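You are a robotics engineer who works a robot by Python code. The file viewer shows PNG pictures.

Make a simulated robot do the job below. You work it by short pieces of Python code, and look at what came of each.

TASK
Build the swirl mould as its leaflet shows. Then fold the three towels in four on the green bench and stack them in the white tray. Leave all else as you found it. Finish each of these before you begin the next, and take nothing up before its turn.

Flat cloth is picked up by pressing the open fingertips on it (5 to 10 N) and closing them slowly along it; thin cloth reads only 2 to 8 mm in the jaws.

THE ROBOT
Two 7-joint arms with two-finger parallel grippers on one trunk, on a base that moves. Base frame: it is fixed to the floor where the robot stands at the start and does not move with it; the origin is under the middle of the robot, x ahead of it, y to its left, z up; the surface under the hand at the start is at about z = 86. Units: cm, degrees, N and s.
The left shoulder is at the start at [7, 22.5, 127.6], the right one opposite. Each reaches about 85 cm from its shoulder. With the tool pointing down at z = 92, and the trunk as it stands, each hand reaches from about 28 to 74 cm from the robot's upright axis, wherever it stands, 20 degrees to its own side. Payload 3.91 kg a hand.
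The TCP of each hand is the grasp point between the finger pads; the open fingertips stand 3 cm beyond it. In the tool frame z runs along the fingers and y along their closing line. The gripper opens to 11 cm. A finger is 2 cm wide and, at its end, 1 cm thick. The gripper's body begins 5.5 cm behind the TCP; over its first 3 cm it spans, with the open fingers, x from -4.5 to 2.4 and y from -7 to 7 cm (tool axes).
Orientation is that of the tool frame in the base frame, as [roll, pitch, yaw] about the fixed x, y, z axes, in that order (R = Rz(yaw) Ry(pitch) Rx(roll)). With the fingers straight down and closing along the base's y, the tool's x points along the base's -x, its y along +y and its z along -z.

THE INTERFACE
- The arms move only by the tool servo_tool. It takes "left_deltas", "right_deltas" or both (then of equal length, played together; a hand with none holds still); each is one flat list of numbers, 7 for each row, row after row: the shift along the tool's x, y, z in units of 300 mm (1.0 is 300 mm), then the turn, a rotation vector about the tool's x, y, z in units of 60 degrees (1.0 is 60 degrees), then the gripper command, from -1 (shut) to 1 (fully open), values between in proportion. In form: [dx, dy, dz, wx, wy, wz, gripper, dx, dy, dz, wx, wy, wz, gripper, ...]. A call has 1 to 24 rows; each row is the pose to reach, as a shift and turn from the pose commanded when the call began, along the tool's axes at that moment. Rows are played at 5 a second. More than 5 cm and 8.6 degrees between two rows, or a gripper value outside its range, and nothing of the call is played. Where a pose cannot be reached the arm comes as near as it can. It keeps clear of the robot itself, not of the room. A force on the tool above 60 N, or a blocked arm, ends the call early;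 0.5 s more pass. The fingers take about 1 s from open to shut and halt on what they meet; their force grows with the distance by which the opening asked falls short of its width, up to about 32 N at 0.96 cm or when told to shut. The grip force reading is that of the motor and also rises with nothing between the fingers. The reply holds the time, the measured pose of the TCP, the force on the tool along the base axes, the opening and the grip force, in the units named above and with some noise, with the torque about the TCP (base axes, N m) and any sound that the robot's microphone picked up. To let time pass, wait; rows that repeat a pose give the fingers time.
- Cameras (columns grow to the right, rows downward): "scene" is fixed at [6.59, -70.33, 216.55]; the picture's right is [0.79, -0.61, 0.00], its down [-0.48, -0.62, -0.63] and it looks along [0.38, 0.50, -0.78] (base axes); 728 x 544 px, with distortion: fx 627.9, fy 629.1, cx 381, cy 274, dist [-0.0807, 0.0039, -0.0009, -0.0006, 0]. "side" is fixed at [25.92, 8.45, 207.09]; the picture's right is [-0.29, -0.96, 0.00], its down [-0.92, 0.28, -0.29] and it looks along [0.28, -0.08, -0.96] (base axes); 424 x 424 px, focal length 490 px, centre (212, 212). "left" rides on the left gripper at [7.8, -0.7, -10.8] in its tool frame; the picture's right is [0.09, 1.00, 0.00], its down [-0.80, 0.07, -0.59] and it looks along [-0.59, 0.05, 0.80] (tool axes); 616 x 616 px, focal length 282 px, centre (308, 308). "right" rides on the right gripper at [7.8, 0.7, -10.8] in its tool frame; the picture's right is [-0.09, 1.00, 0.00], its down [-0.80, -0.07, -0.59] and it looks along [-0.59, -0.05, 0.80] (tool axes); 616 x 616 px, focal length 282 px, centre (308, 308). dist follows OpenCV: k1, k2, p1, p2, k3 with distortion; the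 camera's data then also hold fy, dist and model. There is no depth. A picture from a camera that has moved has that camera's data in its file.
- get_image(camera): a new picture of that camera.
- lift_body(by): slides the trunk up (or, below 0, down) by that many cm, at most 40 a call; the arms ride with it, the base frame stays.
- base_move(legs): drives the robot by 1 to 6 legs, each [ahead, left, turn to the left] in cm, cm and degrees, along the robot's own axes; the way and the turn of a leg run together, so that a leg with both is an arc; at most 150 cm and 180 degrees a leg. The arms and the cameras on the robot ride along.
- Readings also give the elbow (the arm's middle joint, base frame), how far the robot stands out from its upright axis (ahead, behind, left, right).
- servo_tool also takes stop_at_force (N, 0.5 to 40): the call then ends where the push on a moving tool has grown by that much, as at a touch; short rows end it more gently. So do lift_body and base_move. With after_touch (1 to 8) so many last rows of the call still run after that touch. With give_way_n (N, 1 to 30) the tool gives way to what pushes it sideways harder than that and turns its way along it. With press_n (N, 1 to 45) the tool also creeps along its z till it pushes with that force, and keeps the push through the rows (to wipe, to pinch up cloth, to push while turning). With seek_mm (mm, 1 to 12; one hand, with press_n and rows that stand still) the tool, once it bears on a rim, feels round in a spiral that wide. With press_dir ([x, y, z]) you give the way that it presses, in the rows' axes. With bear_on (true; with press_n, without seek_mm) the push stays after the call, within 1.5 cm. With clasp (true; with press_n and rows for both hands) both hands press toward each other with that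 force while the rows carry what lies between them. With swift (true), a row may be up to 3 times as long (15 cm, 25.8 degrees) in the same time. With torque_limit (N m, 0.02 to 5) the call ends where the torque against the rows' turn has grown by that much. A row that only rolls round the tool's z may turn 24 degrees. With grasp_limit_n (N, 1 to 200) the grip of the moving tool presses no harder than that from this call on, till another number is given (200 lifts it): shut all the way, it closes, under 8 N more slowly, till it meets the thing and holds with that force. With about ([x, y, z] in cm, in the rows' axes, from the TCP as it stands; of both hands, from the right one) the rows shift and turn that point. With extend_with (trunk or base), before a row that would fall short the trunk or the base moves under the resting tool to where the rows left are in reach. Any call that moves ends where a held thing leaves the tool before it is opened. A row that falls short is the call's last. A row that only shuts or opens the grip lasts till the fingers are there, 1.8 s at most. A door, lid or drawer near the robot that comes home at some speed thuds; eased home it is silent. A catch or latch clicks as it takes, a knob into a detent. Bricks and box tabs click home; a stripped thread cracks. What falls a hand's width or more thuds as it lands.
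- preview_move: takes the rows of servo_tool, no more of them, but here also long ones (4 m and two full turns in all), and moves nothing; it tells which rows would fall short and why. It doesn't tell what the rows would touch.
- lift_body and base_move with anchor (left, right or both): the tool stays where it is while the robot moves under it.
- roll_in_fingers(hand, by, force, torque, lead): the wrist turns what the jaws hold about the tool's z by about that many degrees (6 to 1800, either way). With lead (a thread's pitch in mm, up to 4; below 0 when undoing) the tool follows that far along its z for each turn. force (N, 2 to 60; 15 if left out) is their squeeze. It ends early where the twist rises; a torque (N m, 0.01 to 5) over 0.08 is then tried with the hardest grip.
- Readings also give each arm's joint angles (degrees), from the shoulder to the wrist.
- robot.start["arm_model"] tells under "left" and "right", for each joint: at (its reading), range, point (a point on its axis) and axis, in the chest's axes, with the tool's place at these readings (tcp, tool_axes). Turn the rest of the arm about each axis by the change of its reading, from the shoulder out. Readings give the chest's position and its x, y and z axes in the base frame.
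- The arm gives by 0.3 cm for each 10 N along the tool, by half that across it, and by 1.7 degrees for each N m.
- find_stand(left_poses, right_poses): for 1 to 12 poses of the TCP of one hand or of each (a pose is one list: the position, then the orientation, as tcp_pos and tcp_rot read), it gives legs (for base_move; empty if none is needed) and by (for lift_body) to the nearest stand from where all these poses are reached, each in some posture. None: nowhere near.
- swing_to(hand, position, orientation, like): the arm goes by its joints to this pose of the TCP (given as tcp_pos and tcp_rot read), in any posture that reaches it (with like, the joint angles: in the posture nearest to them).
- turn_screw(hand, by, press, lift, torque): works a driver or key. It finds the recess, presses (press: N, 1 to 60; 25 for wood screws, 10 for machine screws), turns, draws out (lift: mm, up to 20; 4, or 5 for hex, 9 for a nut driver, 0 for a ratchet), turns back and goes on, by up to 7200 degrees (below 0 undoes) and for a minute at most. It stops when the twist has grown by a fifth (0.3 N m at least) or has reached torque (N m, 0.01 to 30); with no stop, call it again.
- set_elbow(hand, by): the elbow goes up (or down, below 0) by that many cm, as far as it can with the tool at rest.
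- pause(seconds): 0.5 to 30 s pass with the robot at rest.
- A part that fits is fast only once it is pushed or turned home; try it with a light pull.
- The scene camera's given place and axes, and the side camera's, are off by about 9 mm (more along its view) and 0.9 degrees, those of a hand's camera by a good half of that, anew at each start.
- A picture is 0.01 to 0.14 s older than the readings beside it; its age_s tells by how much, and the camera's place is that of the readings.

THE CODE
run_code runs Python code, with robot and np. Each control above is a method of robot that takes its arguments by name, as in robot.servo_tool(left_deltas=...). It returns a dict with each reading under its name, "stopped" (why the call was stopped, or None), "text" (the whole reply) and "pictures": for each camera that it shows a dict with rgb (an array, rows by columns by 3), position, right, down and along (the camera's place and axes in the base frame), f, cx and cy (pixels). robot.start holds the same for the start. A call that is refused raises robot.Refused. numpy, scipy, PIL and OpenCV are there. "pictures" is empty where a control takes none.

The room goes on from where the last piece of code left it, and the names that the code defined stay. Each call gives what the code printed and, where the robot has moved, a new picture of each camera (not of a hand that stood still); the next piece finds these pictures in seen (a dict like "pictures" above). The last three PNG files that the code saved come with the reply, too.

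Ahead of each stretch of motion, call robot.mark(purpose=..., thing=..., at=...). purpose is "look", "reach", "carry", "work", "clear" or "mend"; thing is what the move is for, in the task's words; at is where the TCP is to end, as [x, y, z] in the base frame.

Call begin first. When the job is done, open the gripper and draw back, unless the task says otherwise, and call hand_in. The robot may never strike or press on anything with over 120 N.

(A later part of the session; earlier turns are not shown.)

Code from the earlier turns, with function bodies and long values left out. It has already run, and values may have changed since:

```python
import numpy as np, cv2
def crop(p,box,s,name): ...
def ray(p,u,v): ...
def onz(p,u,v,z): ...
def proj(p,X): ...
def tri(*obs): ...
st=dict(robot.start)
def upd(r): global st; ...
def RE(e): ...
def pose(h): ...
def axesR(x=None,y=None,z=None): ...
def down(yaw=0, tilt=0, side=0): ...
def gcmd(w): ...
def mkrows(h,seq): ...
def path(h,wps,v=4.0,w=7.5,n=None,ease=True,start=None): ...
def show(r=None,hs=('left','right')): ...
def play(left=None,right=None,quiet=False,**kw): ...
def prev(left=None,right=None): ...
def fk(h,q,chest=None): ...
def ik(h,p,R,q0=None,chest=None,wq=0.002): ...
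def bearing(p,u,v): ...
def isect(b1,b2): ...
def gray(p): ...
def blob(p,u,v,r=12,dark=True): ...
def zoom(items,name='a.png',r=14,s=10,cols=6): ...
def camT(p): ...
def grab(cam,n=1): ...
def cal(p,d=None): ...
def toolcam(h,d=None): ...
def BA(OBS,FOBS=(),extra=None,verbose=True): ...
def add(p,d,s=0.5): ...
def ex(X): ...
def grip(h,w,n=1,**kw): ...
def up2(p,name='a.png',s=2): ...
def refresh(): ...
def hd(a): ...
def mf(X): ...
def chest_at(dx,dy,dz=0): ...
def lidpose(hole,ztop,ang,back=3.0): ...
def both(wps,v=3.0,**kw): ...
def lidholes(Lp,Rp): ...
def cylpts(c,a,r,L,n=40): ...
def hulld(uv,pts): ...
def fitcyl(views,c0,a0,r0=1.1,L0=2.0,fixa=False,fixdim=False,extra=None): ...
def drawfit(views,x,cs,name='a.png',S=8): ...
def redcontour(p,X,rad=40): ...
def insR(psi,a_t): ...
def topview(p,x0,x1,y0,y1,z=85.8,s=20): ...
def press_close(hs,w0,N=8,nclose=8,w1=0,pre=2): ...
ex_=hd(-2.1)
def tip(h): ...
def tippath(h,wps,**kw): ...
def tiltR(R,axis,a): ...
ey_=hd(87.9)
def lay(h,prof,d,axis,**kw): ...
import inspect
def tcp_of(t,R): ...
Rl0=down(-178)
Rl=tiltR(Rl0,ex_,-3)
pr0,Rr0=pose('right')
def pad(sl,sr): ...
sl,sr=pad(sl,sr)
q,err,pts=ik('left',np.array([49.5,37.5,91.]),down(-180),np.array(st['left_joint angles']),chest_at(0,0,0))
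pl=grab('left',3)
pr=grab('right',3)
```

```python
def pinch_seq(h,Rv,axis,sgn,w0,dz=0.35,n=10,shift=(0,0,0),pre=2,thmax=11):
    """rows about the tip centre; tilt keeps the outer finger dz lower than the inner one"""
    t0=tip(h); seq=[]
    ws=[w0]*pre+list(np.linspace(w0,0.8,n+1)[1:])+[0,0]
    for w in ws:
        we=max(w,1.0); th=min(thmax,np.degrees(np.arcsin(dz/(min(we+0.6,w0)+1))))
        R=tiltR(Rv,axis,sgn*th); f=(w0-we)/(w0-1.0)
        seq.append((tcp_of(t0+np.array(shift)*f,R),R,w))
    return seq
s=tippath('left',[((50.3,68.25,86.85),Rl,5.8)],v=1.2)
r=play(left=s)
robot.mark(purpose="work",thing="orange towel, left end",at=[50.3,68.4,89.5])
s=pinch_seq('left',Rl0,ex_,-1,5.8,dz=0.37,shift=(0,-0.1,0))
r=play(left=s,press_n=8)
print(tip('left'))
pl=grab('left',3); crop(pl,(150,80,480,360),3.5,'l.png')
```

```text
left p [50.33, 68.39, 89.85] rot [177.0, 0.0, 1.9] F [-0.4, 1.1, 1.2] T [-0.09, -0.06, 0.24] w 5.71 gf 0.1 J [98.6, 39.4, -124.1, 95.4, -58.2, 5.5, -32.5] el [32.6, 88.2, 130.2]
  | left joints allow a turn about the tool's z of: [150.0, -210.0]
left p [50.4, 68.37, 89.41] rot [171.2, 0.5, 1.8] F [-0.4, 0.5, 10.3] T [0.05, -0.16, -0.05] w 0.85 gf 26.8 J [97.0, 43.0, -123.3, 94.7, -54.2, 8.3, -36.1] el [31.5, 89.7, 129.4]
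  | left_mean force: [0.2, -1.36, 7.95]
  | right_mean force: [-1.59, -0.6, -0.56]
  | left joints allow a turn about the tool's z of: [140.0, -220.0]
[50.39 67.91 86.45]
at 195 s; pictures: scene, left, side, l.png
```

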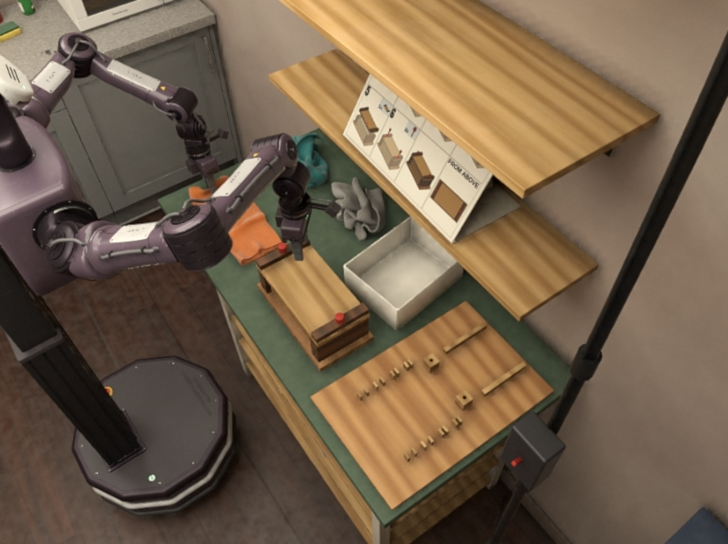

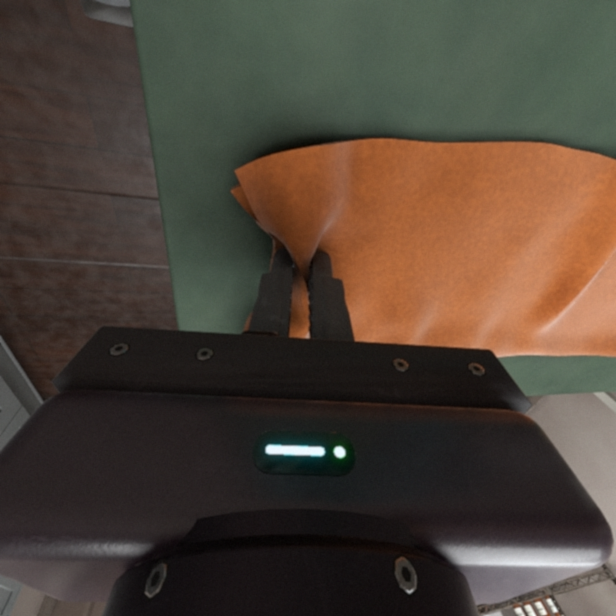

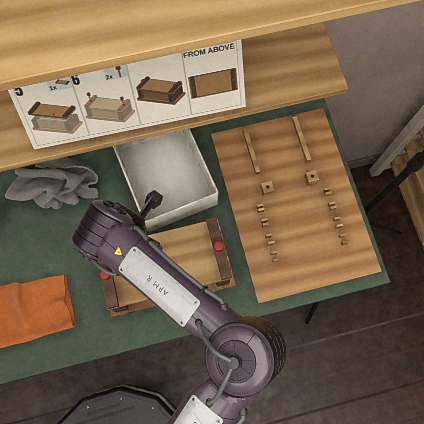

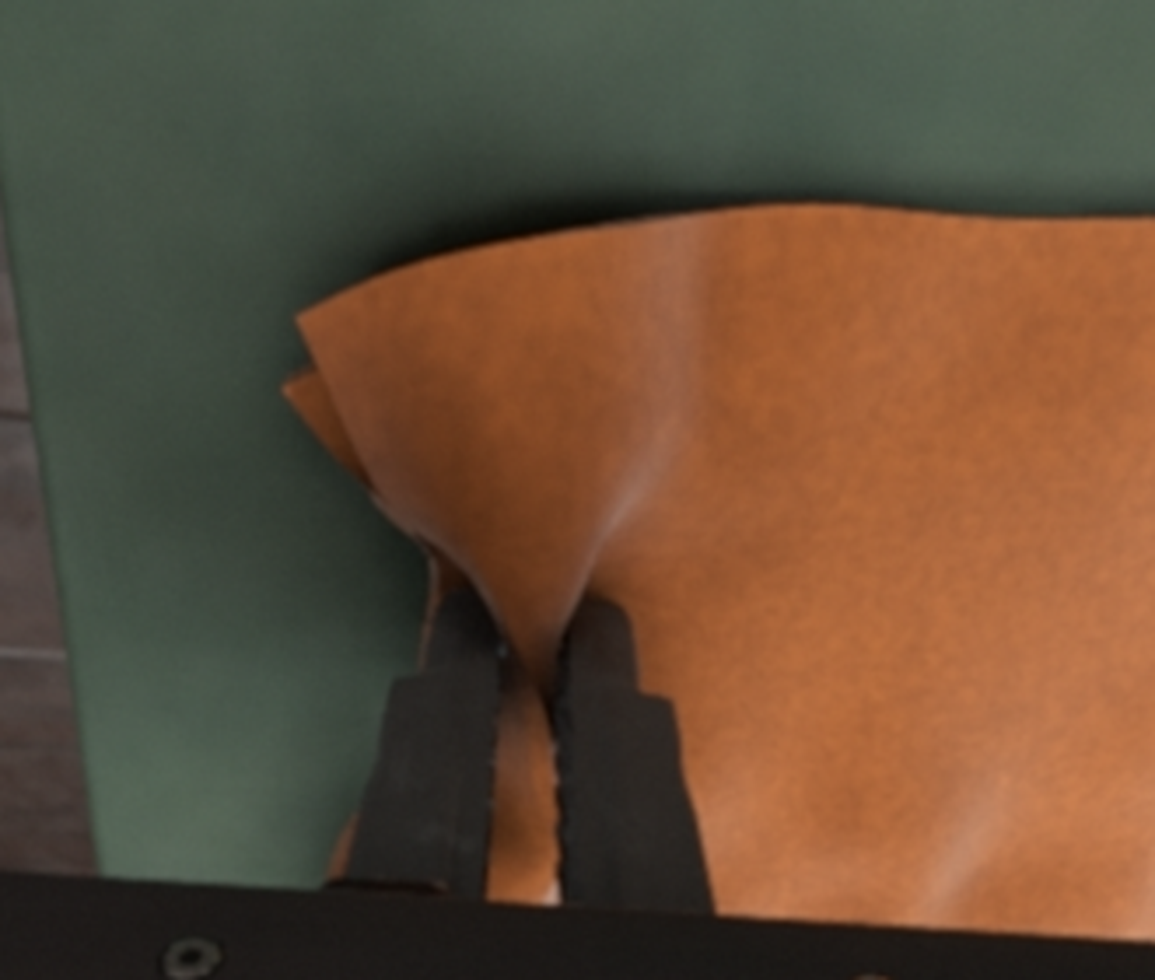

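```python
def RX(a,yaw=-180): return tiltR(down(yaw),ex_,a)
wp1=[((50.35,66.8,89.3),RX(-9,-178),0),((50.3,63,94.2),RX(-7,-179),0),((50.3,57.5,98.8),RX(-2),0),((50.3,52,99.6),RX(4),0)]
wp2=[((50.3,47,96.8),RX(12,-181),0),((50.3,43,92.5),RX(19,-182),0),((50.3,41.2,89.3),RX(24,-182),0)]
s=tippath('left',wp1+wp2,v=2.6)
prev(left=s)
```

```text
left hand would fall short: row 14, 15, 16 (row 14: the arm would meet the robot's body; short by 2.7 cm and 3.0 degrees; no clear posture reaches the last pose from here; it does with the base -7.1 cm ahead and -7.1 to the left; it does with the tool turned by [0.0, -14.0, -6.0] degrees about the base axes; with extend_with the robot looks for a place from which the rows are in reach)
at 195 s; pictures: scene, side
```

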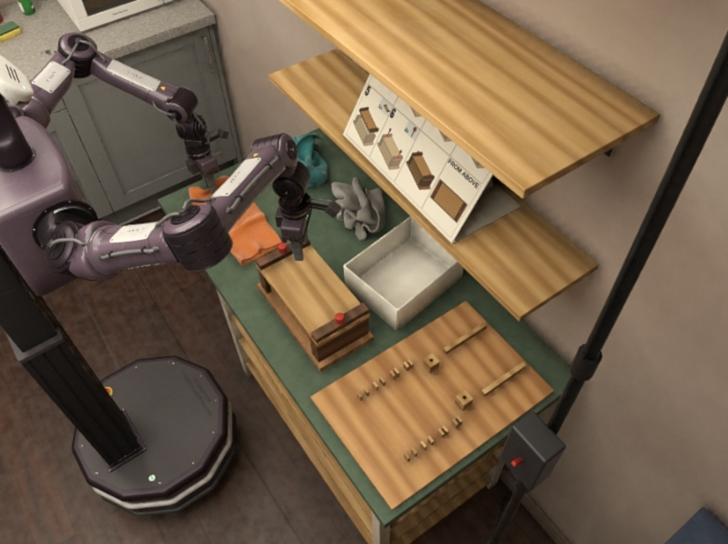

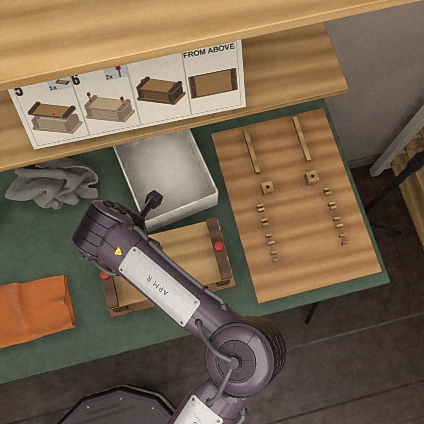

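```python
wp1=[((50.35,66.8,89.3),RX(-9,-178),0),((50.3,63,94.2),RX(-7,-179),0),((50.3,57.5,98.8),RX(-3),0),((50.3,52,99.6),RX(1),0)]
wp2=[((50.3,47,96.8),RX(5,-181),0),((50.3,43,92.5),RX(8,-182),0),((50.3,41.2,89.3),RX(10,-182),0),((50.3,37.2,89.3),RX(2,-182),0)]
s=tippath('left',wp1+wp2,v=2.6)
rr=prev(left=s)
if 'every row' in rr['text']:
    robot.mark(purpose="work",thing="orange towel, second fold",at=[50.3,40.7,92.3])
    r=play(left=tippath('left',wp1,v=2.6))
    pl=grab('left',3); pr=grab('right',3); pd=grab('side',3); ps=grab('scene',3)
    up2(pl,'l.png'); crop(pr,(40,220,300,400),4,'r.png'); crop(ps,(160,130,330,290),6,'s.png')
```

```text
every row is in reach
left p [50.33, 51.93, 102.13] rot [-178.6, 0.1, 0.3] F [1.1, 1.0, 1.8] T [-0.19, 0.11, 0.09] w 0.78 gf 24.5 J [110.2, 13.7, -114.9, 91.2, -71.1, 18.7, -13.1] el [36.4, 75.8, 137.1]
  | left joints allow a turn about the tool's z of: [180.0, -190.0]
at 198 s; pictures: scene, left, side, l.png, r.png, s.png
```

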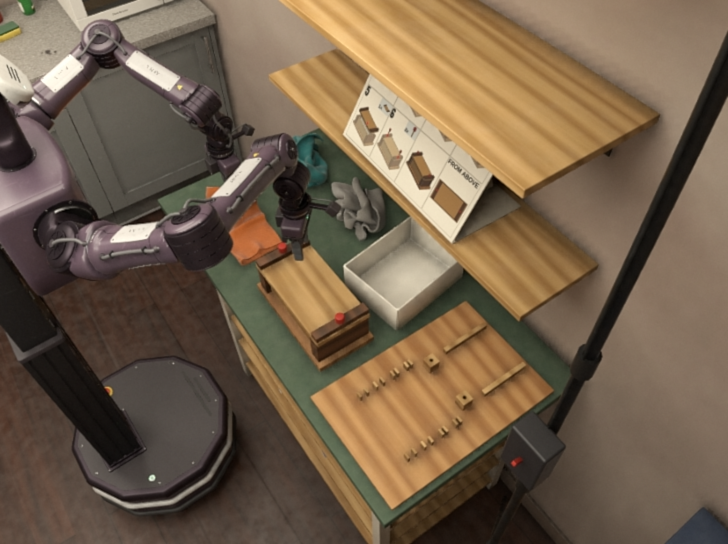

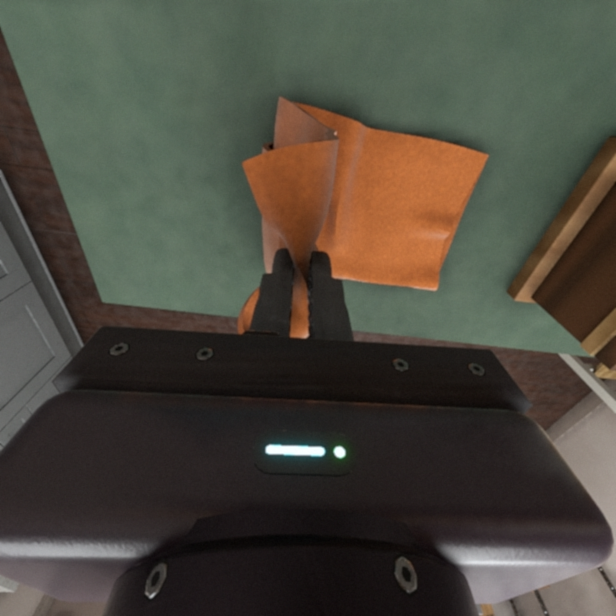

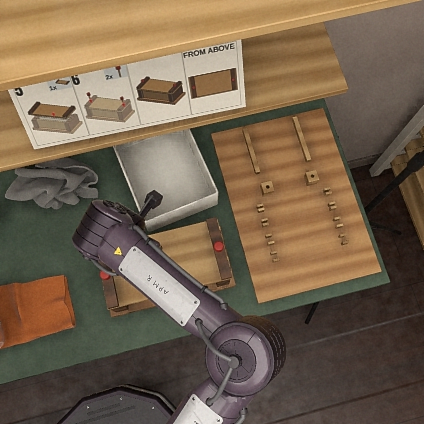

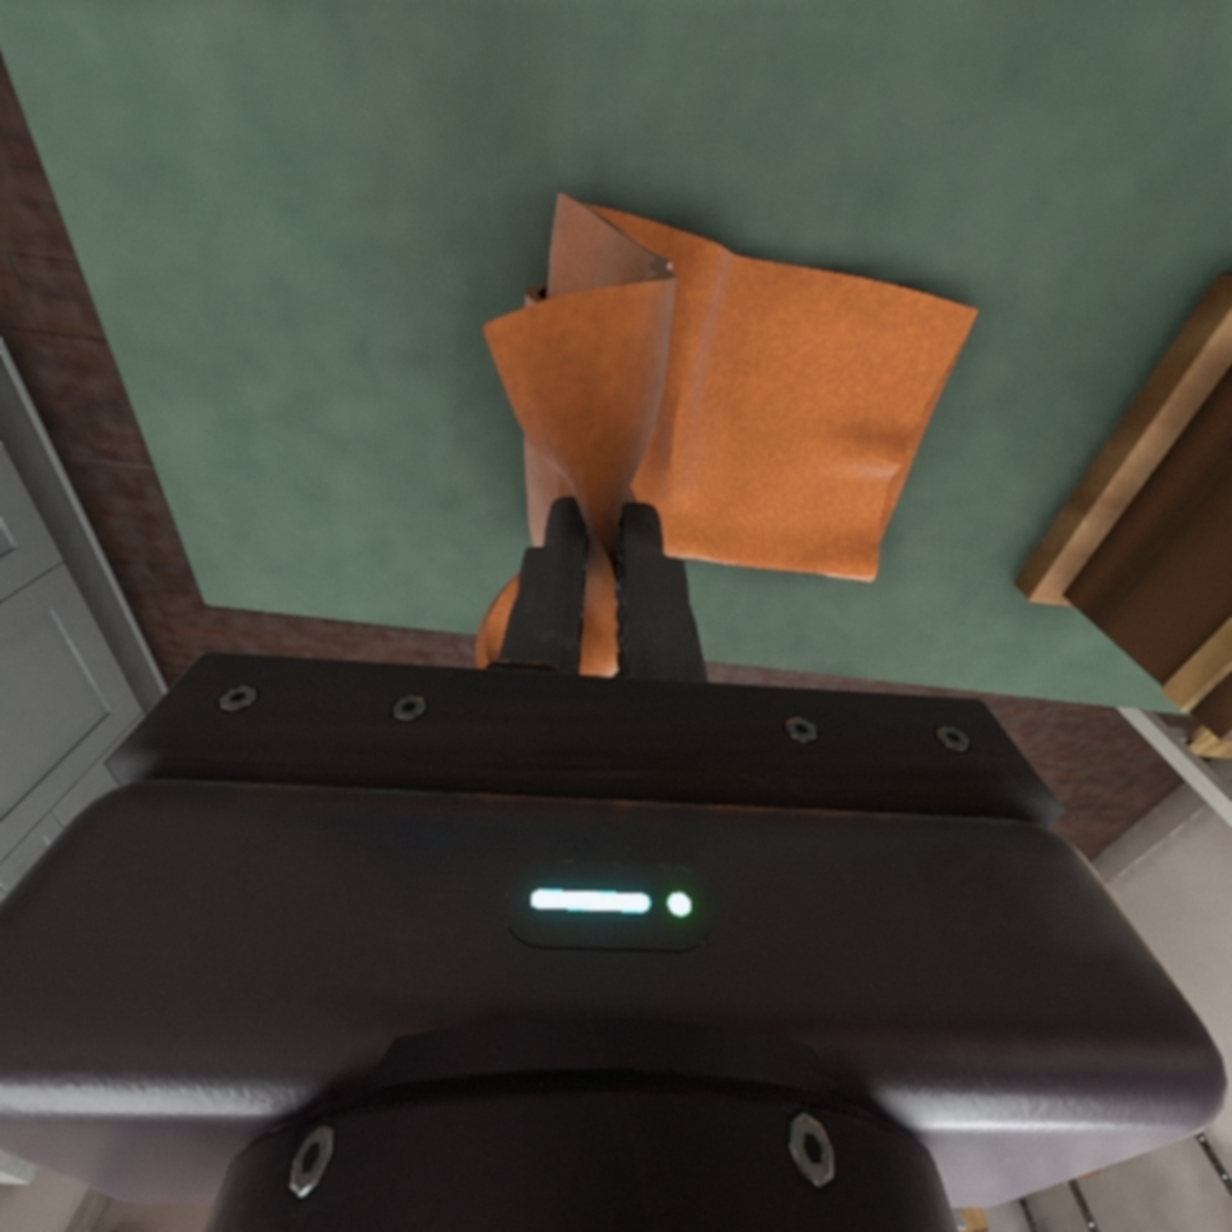

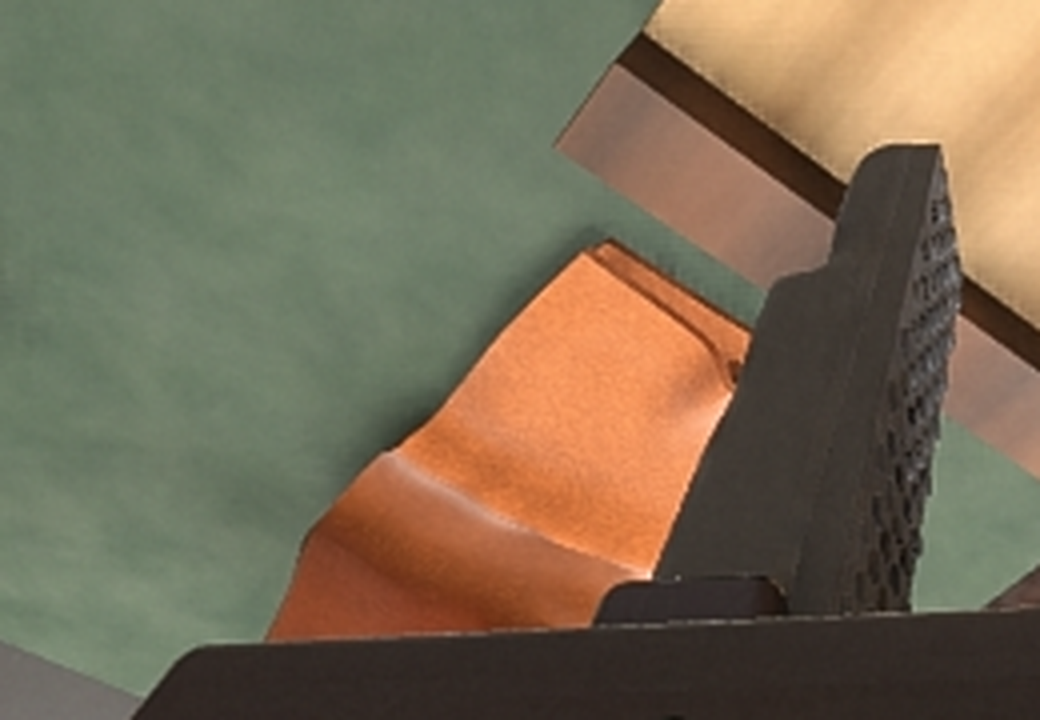

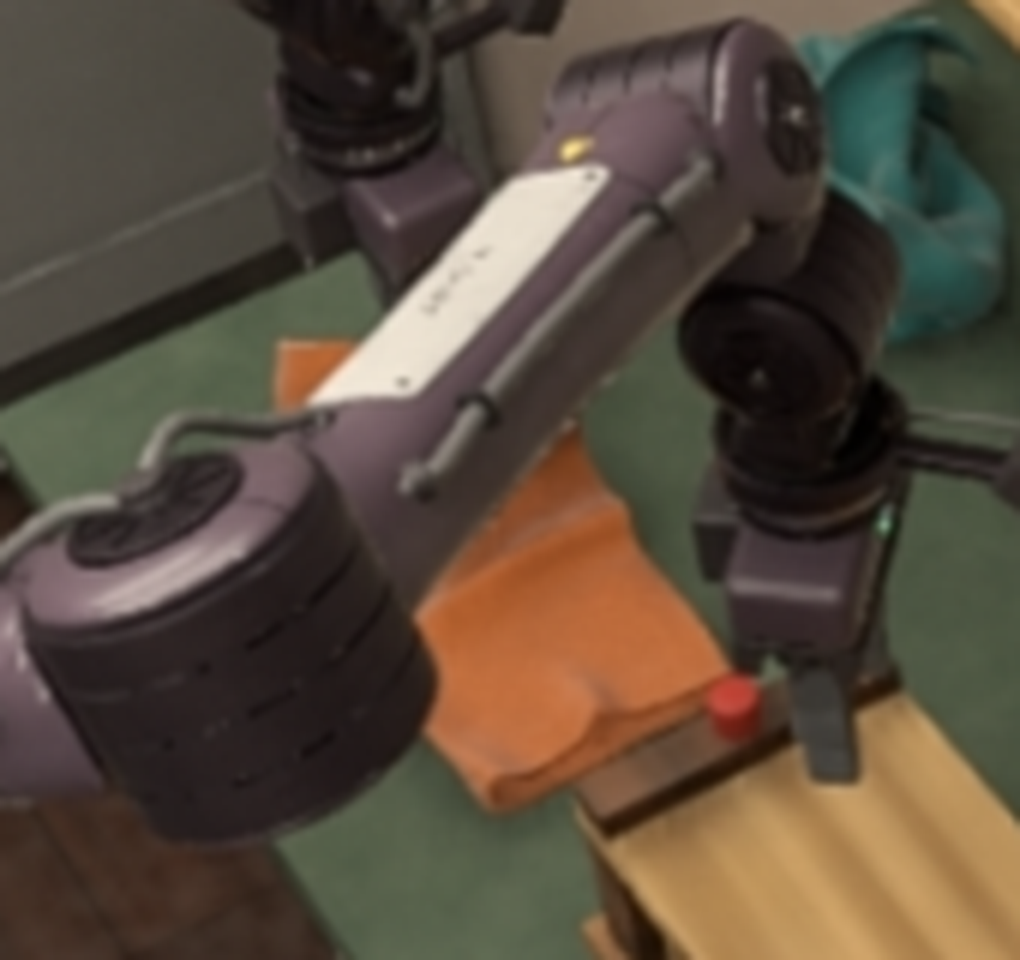

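```python
wp2=[((50.3,47,97.0),RX(5,-181),0),((50.3,43,93.0),RX(8,-182),0),((50.3,41.0,89.6),RX(10,-182),0)]
r=play(left=tippath('left',wp2,v=2.2))
print(tip('left'))
pl=grab('left',3); pr=grab('right',3); pd=grab('side',3); ps=grab('scene',3)
up2(pl,'l.png'); crop(pr,(40,220,300,400),4,'r.png'); topview(pd,38,62,28,54,z=87.5,s=30).save('c.png')
```

```text
left p [50.32, 40.54, 92.52] rot [-169.8, 0.0, -2.0] F [-0.3, -0.2, -0.2] T [-0.04, -0.18, 0.15] w 0.77 gf 23.9 J [96.6, -18.4, -123.3, 58.5, -72.4, 20.8, -14.7] el [36.2, 59.4, 129.8]
  | left joints allow a turn about the tool's z of: [30.0, -190.0]
[50.34 41.07 89.57]
at 200 s; pictures: scene, left, side, l.png, r.png, c.png
```

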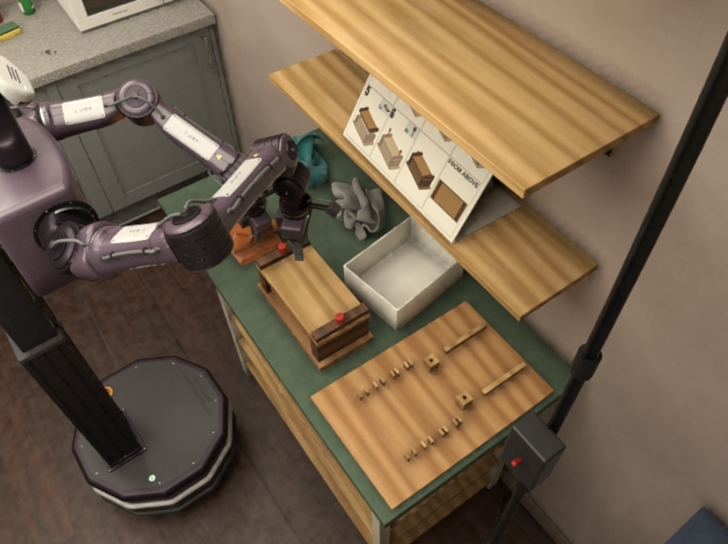

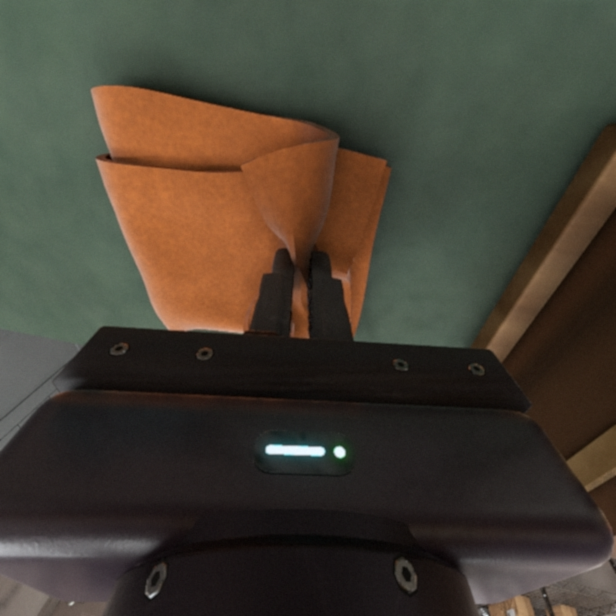

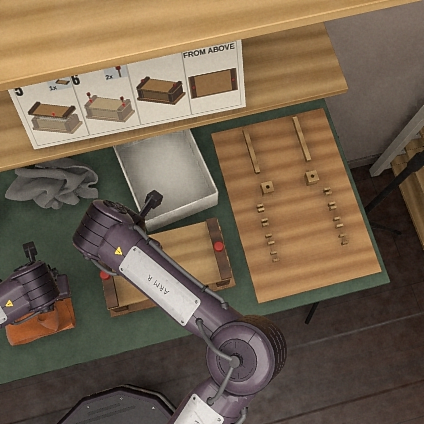

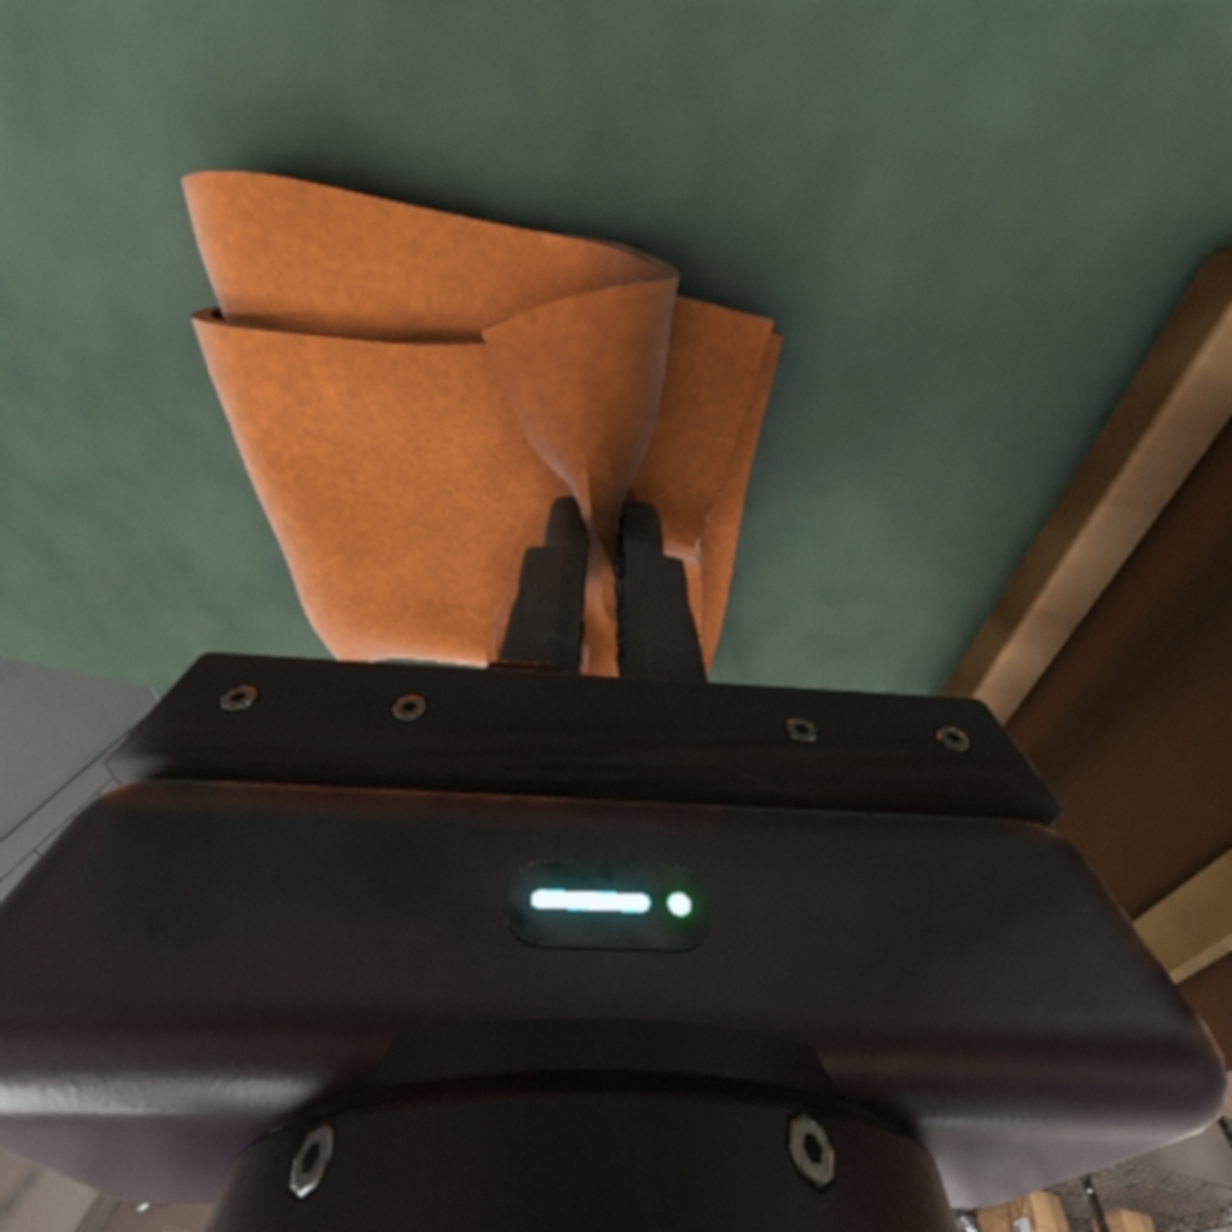

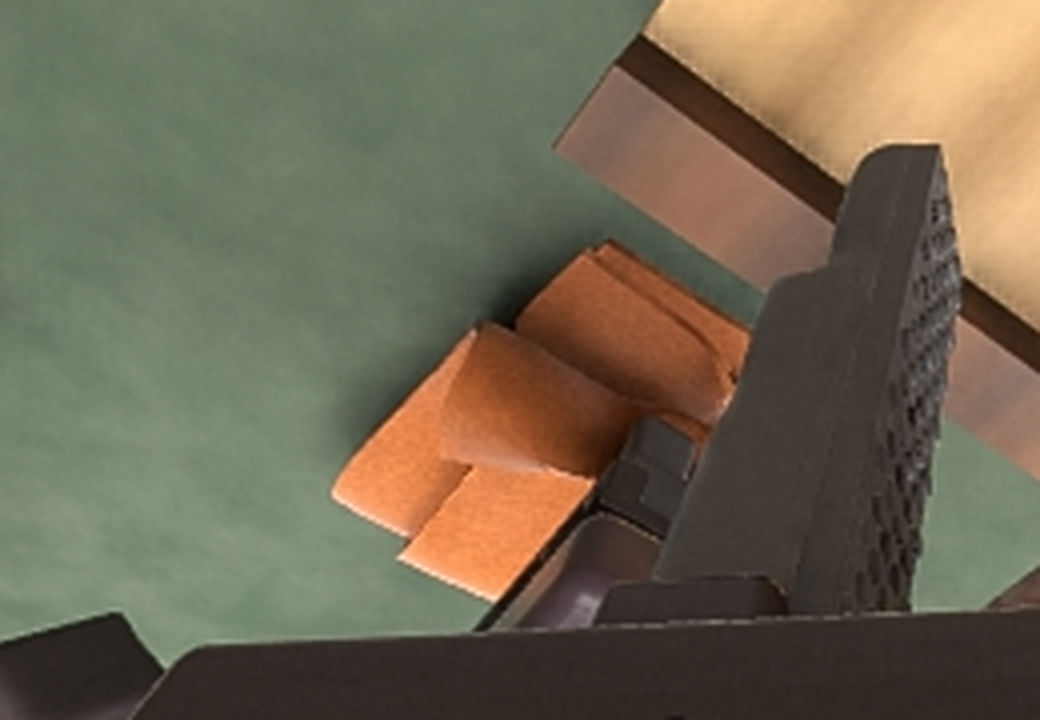

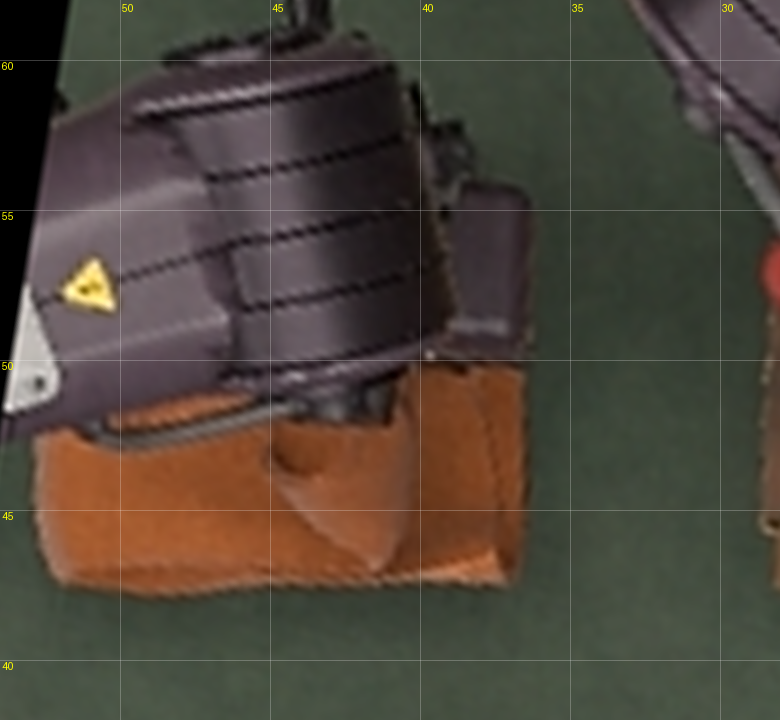

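```python
robot.mark(purpose="clear",thing="orange towel, second fold",at=[50.3,38.6,92.3])
s=tippath('left',[((50.3,40.6,89.2),RX(9,-182),2.2),((50.3,39.0,89.1),RX(5,-182),4.2)],n=5,ease=False)
r=play(left=s+[s[-1]])
print(tip('left'))
pl=grab('left',3); pr=grab('right',3); pd=grab('side',3)
up2(pl,'l.png'); crop(pr,(40,220,300,400),4,'r.png'); topview(pd,38,62,28,54,z=87.5,s=30).save('c.png')
```

```text
left p [50.24, 38.71, 92.09] rot [-174.9, -0.1, -1.9] F [0.7, 2.0, 1.0] T [-0.22, 0.09, 0.04] w 4.18 gf 0.0 J [95.6, -16.7, -121.0, 59.5, -68.8, 19.2, -13.7] el [36.5, 60.2, 129.4]
  | left joints allow a turn about the tool's z of: [50.0, -200.0]
[50.25 38.98 89.1 ]
at 202 s; pictures: scene, left, side, l.png, r.png, c.png
```

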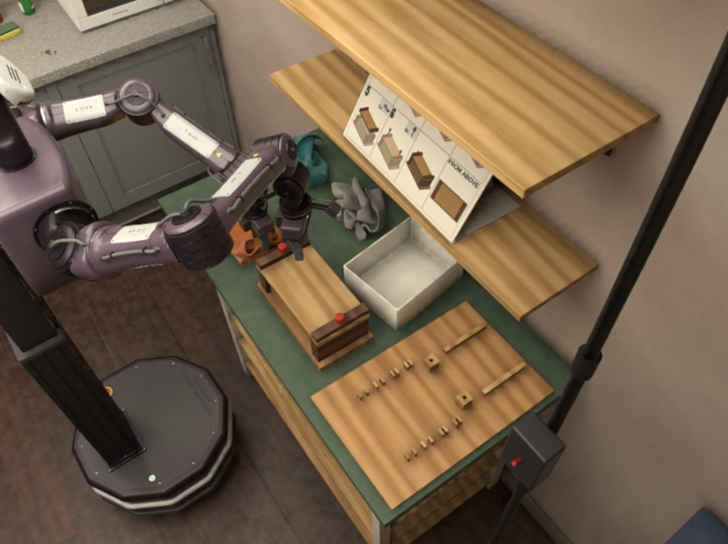

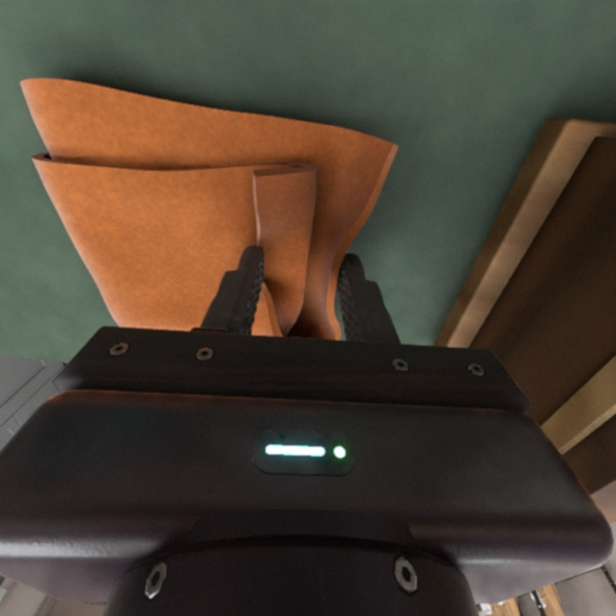

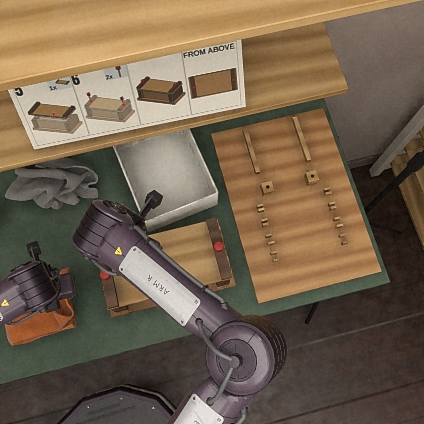

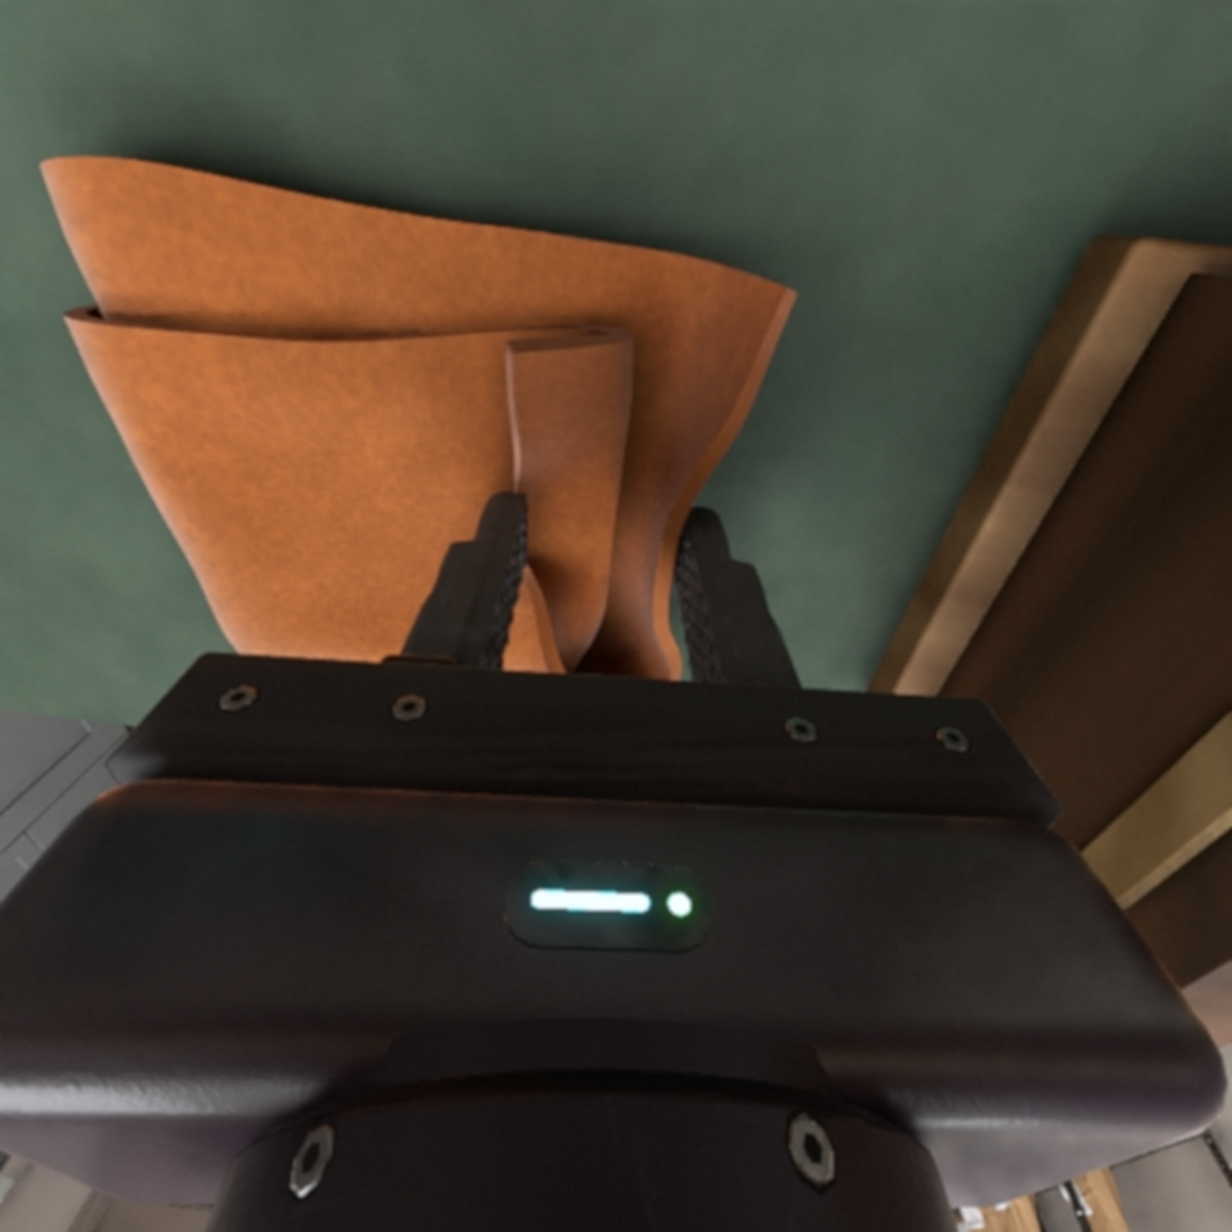

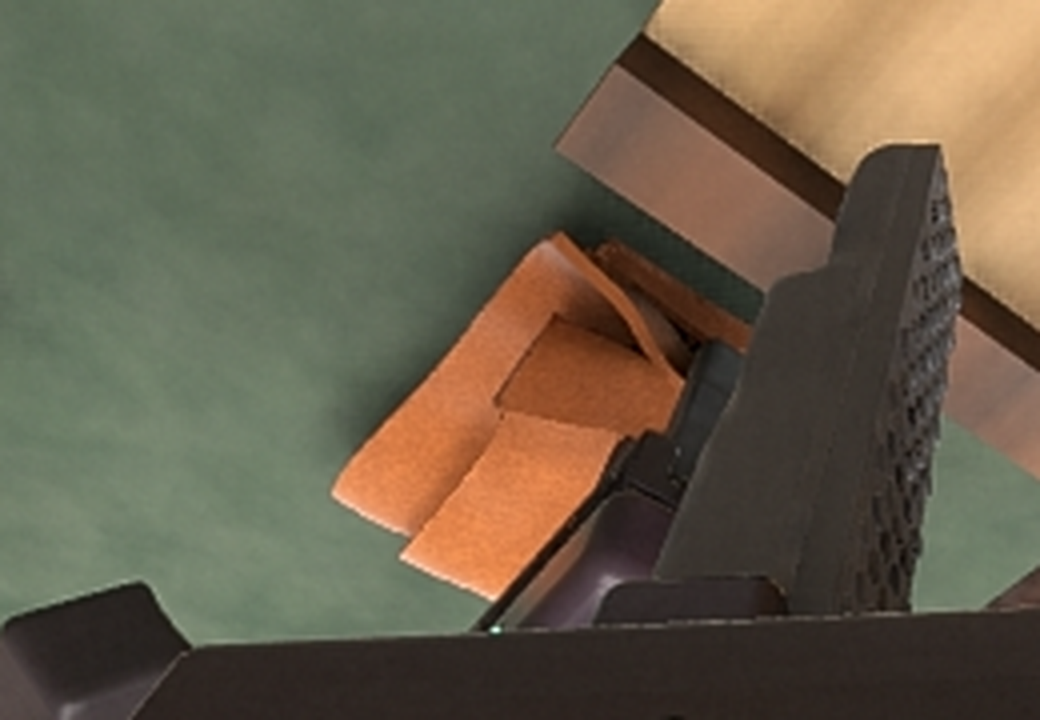

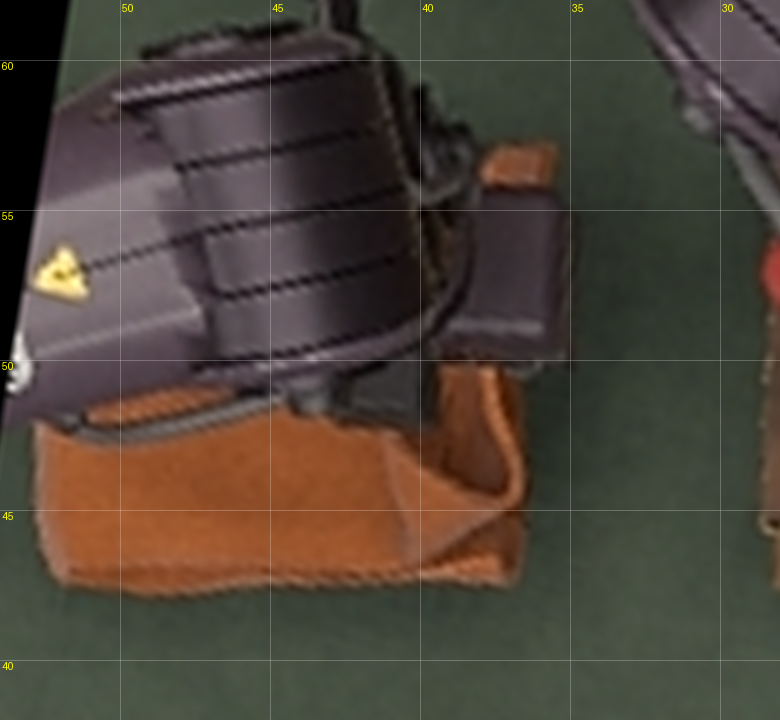

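```python
s=tippath('left',[((50.3,37.4,88.7),RX(1,-182),4.2),((50.3,35.4,88.7),RX(-4,-182),4.0)],v=1.1)
r=play(left=s)
print(tip('left'))
pl=grab('left',3); pr=grab('right',3); pd=grab('side',3)
up2(pl,'l.png'); crop(pr,(40,220,300,400),4,'r.png'); topview(pd,38,62,28,54,z=87.5,s=30).save('c.png')
```

```text
left p [50.32, 35.57, 91.68] rot [176.2, 0.3, -1.9] F [0.9, 1.0, 2.0] T [-0.17, 0.19, 0.02] w 4.08 gf 0.0 J [93.3, -14.0, -117.5, 60.2, -62.6, 17.4, -13.5] el [37.0, 61.4, 128.4]
  | left joints allow a turn about the tool's z of: [90.0, -200.0]
[50.3  35.37 88.69]
at 203 s; pictures: scene, left, side, l.png, r.png, c.png
```

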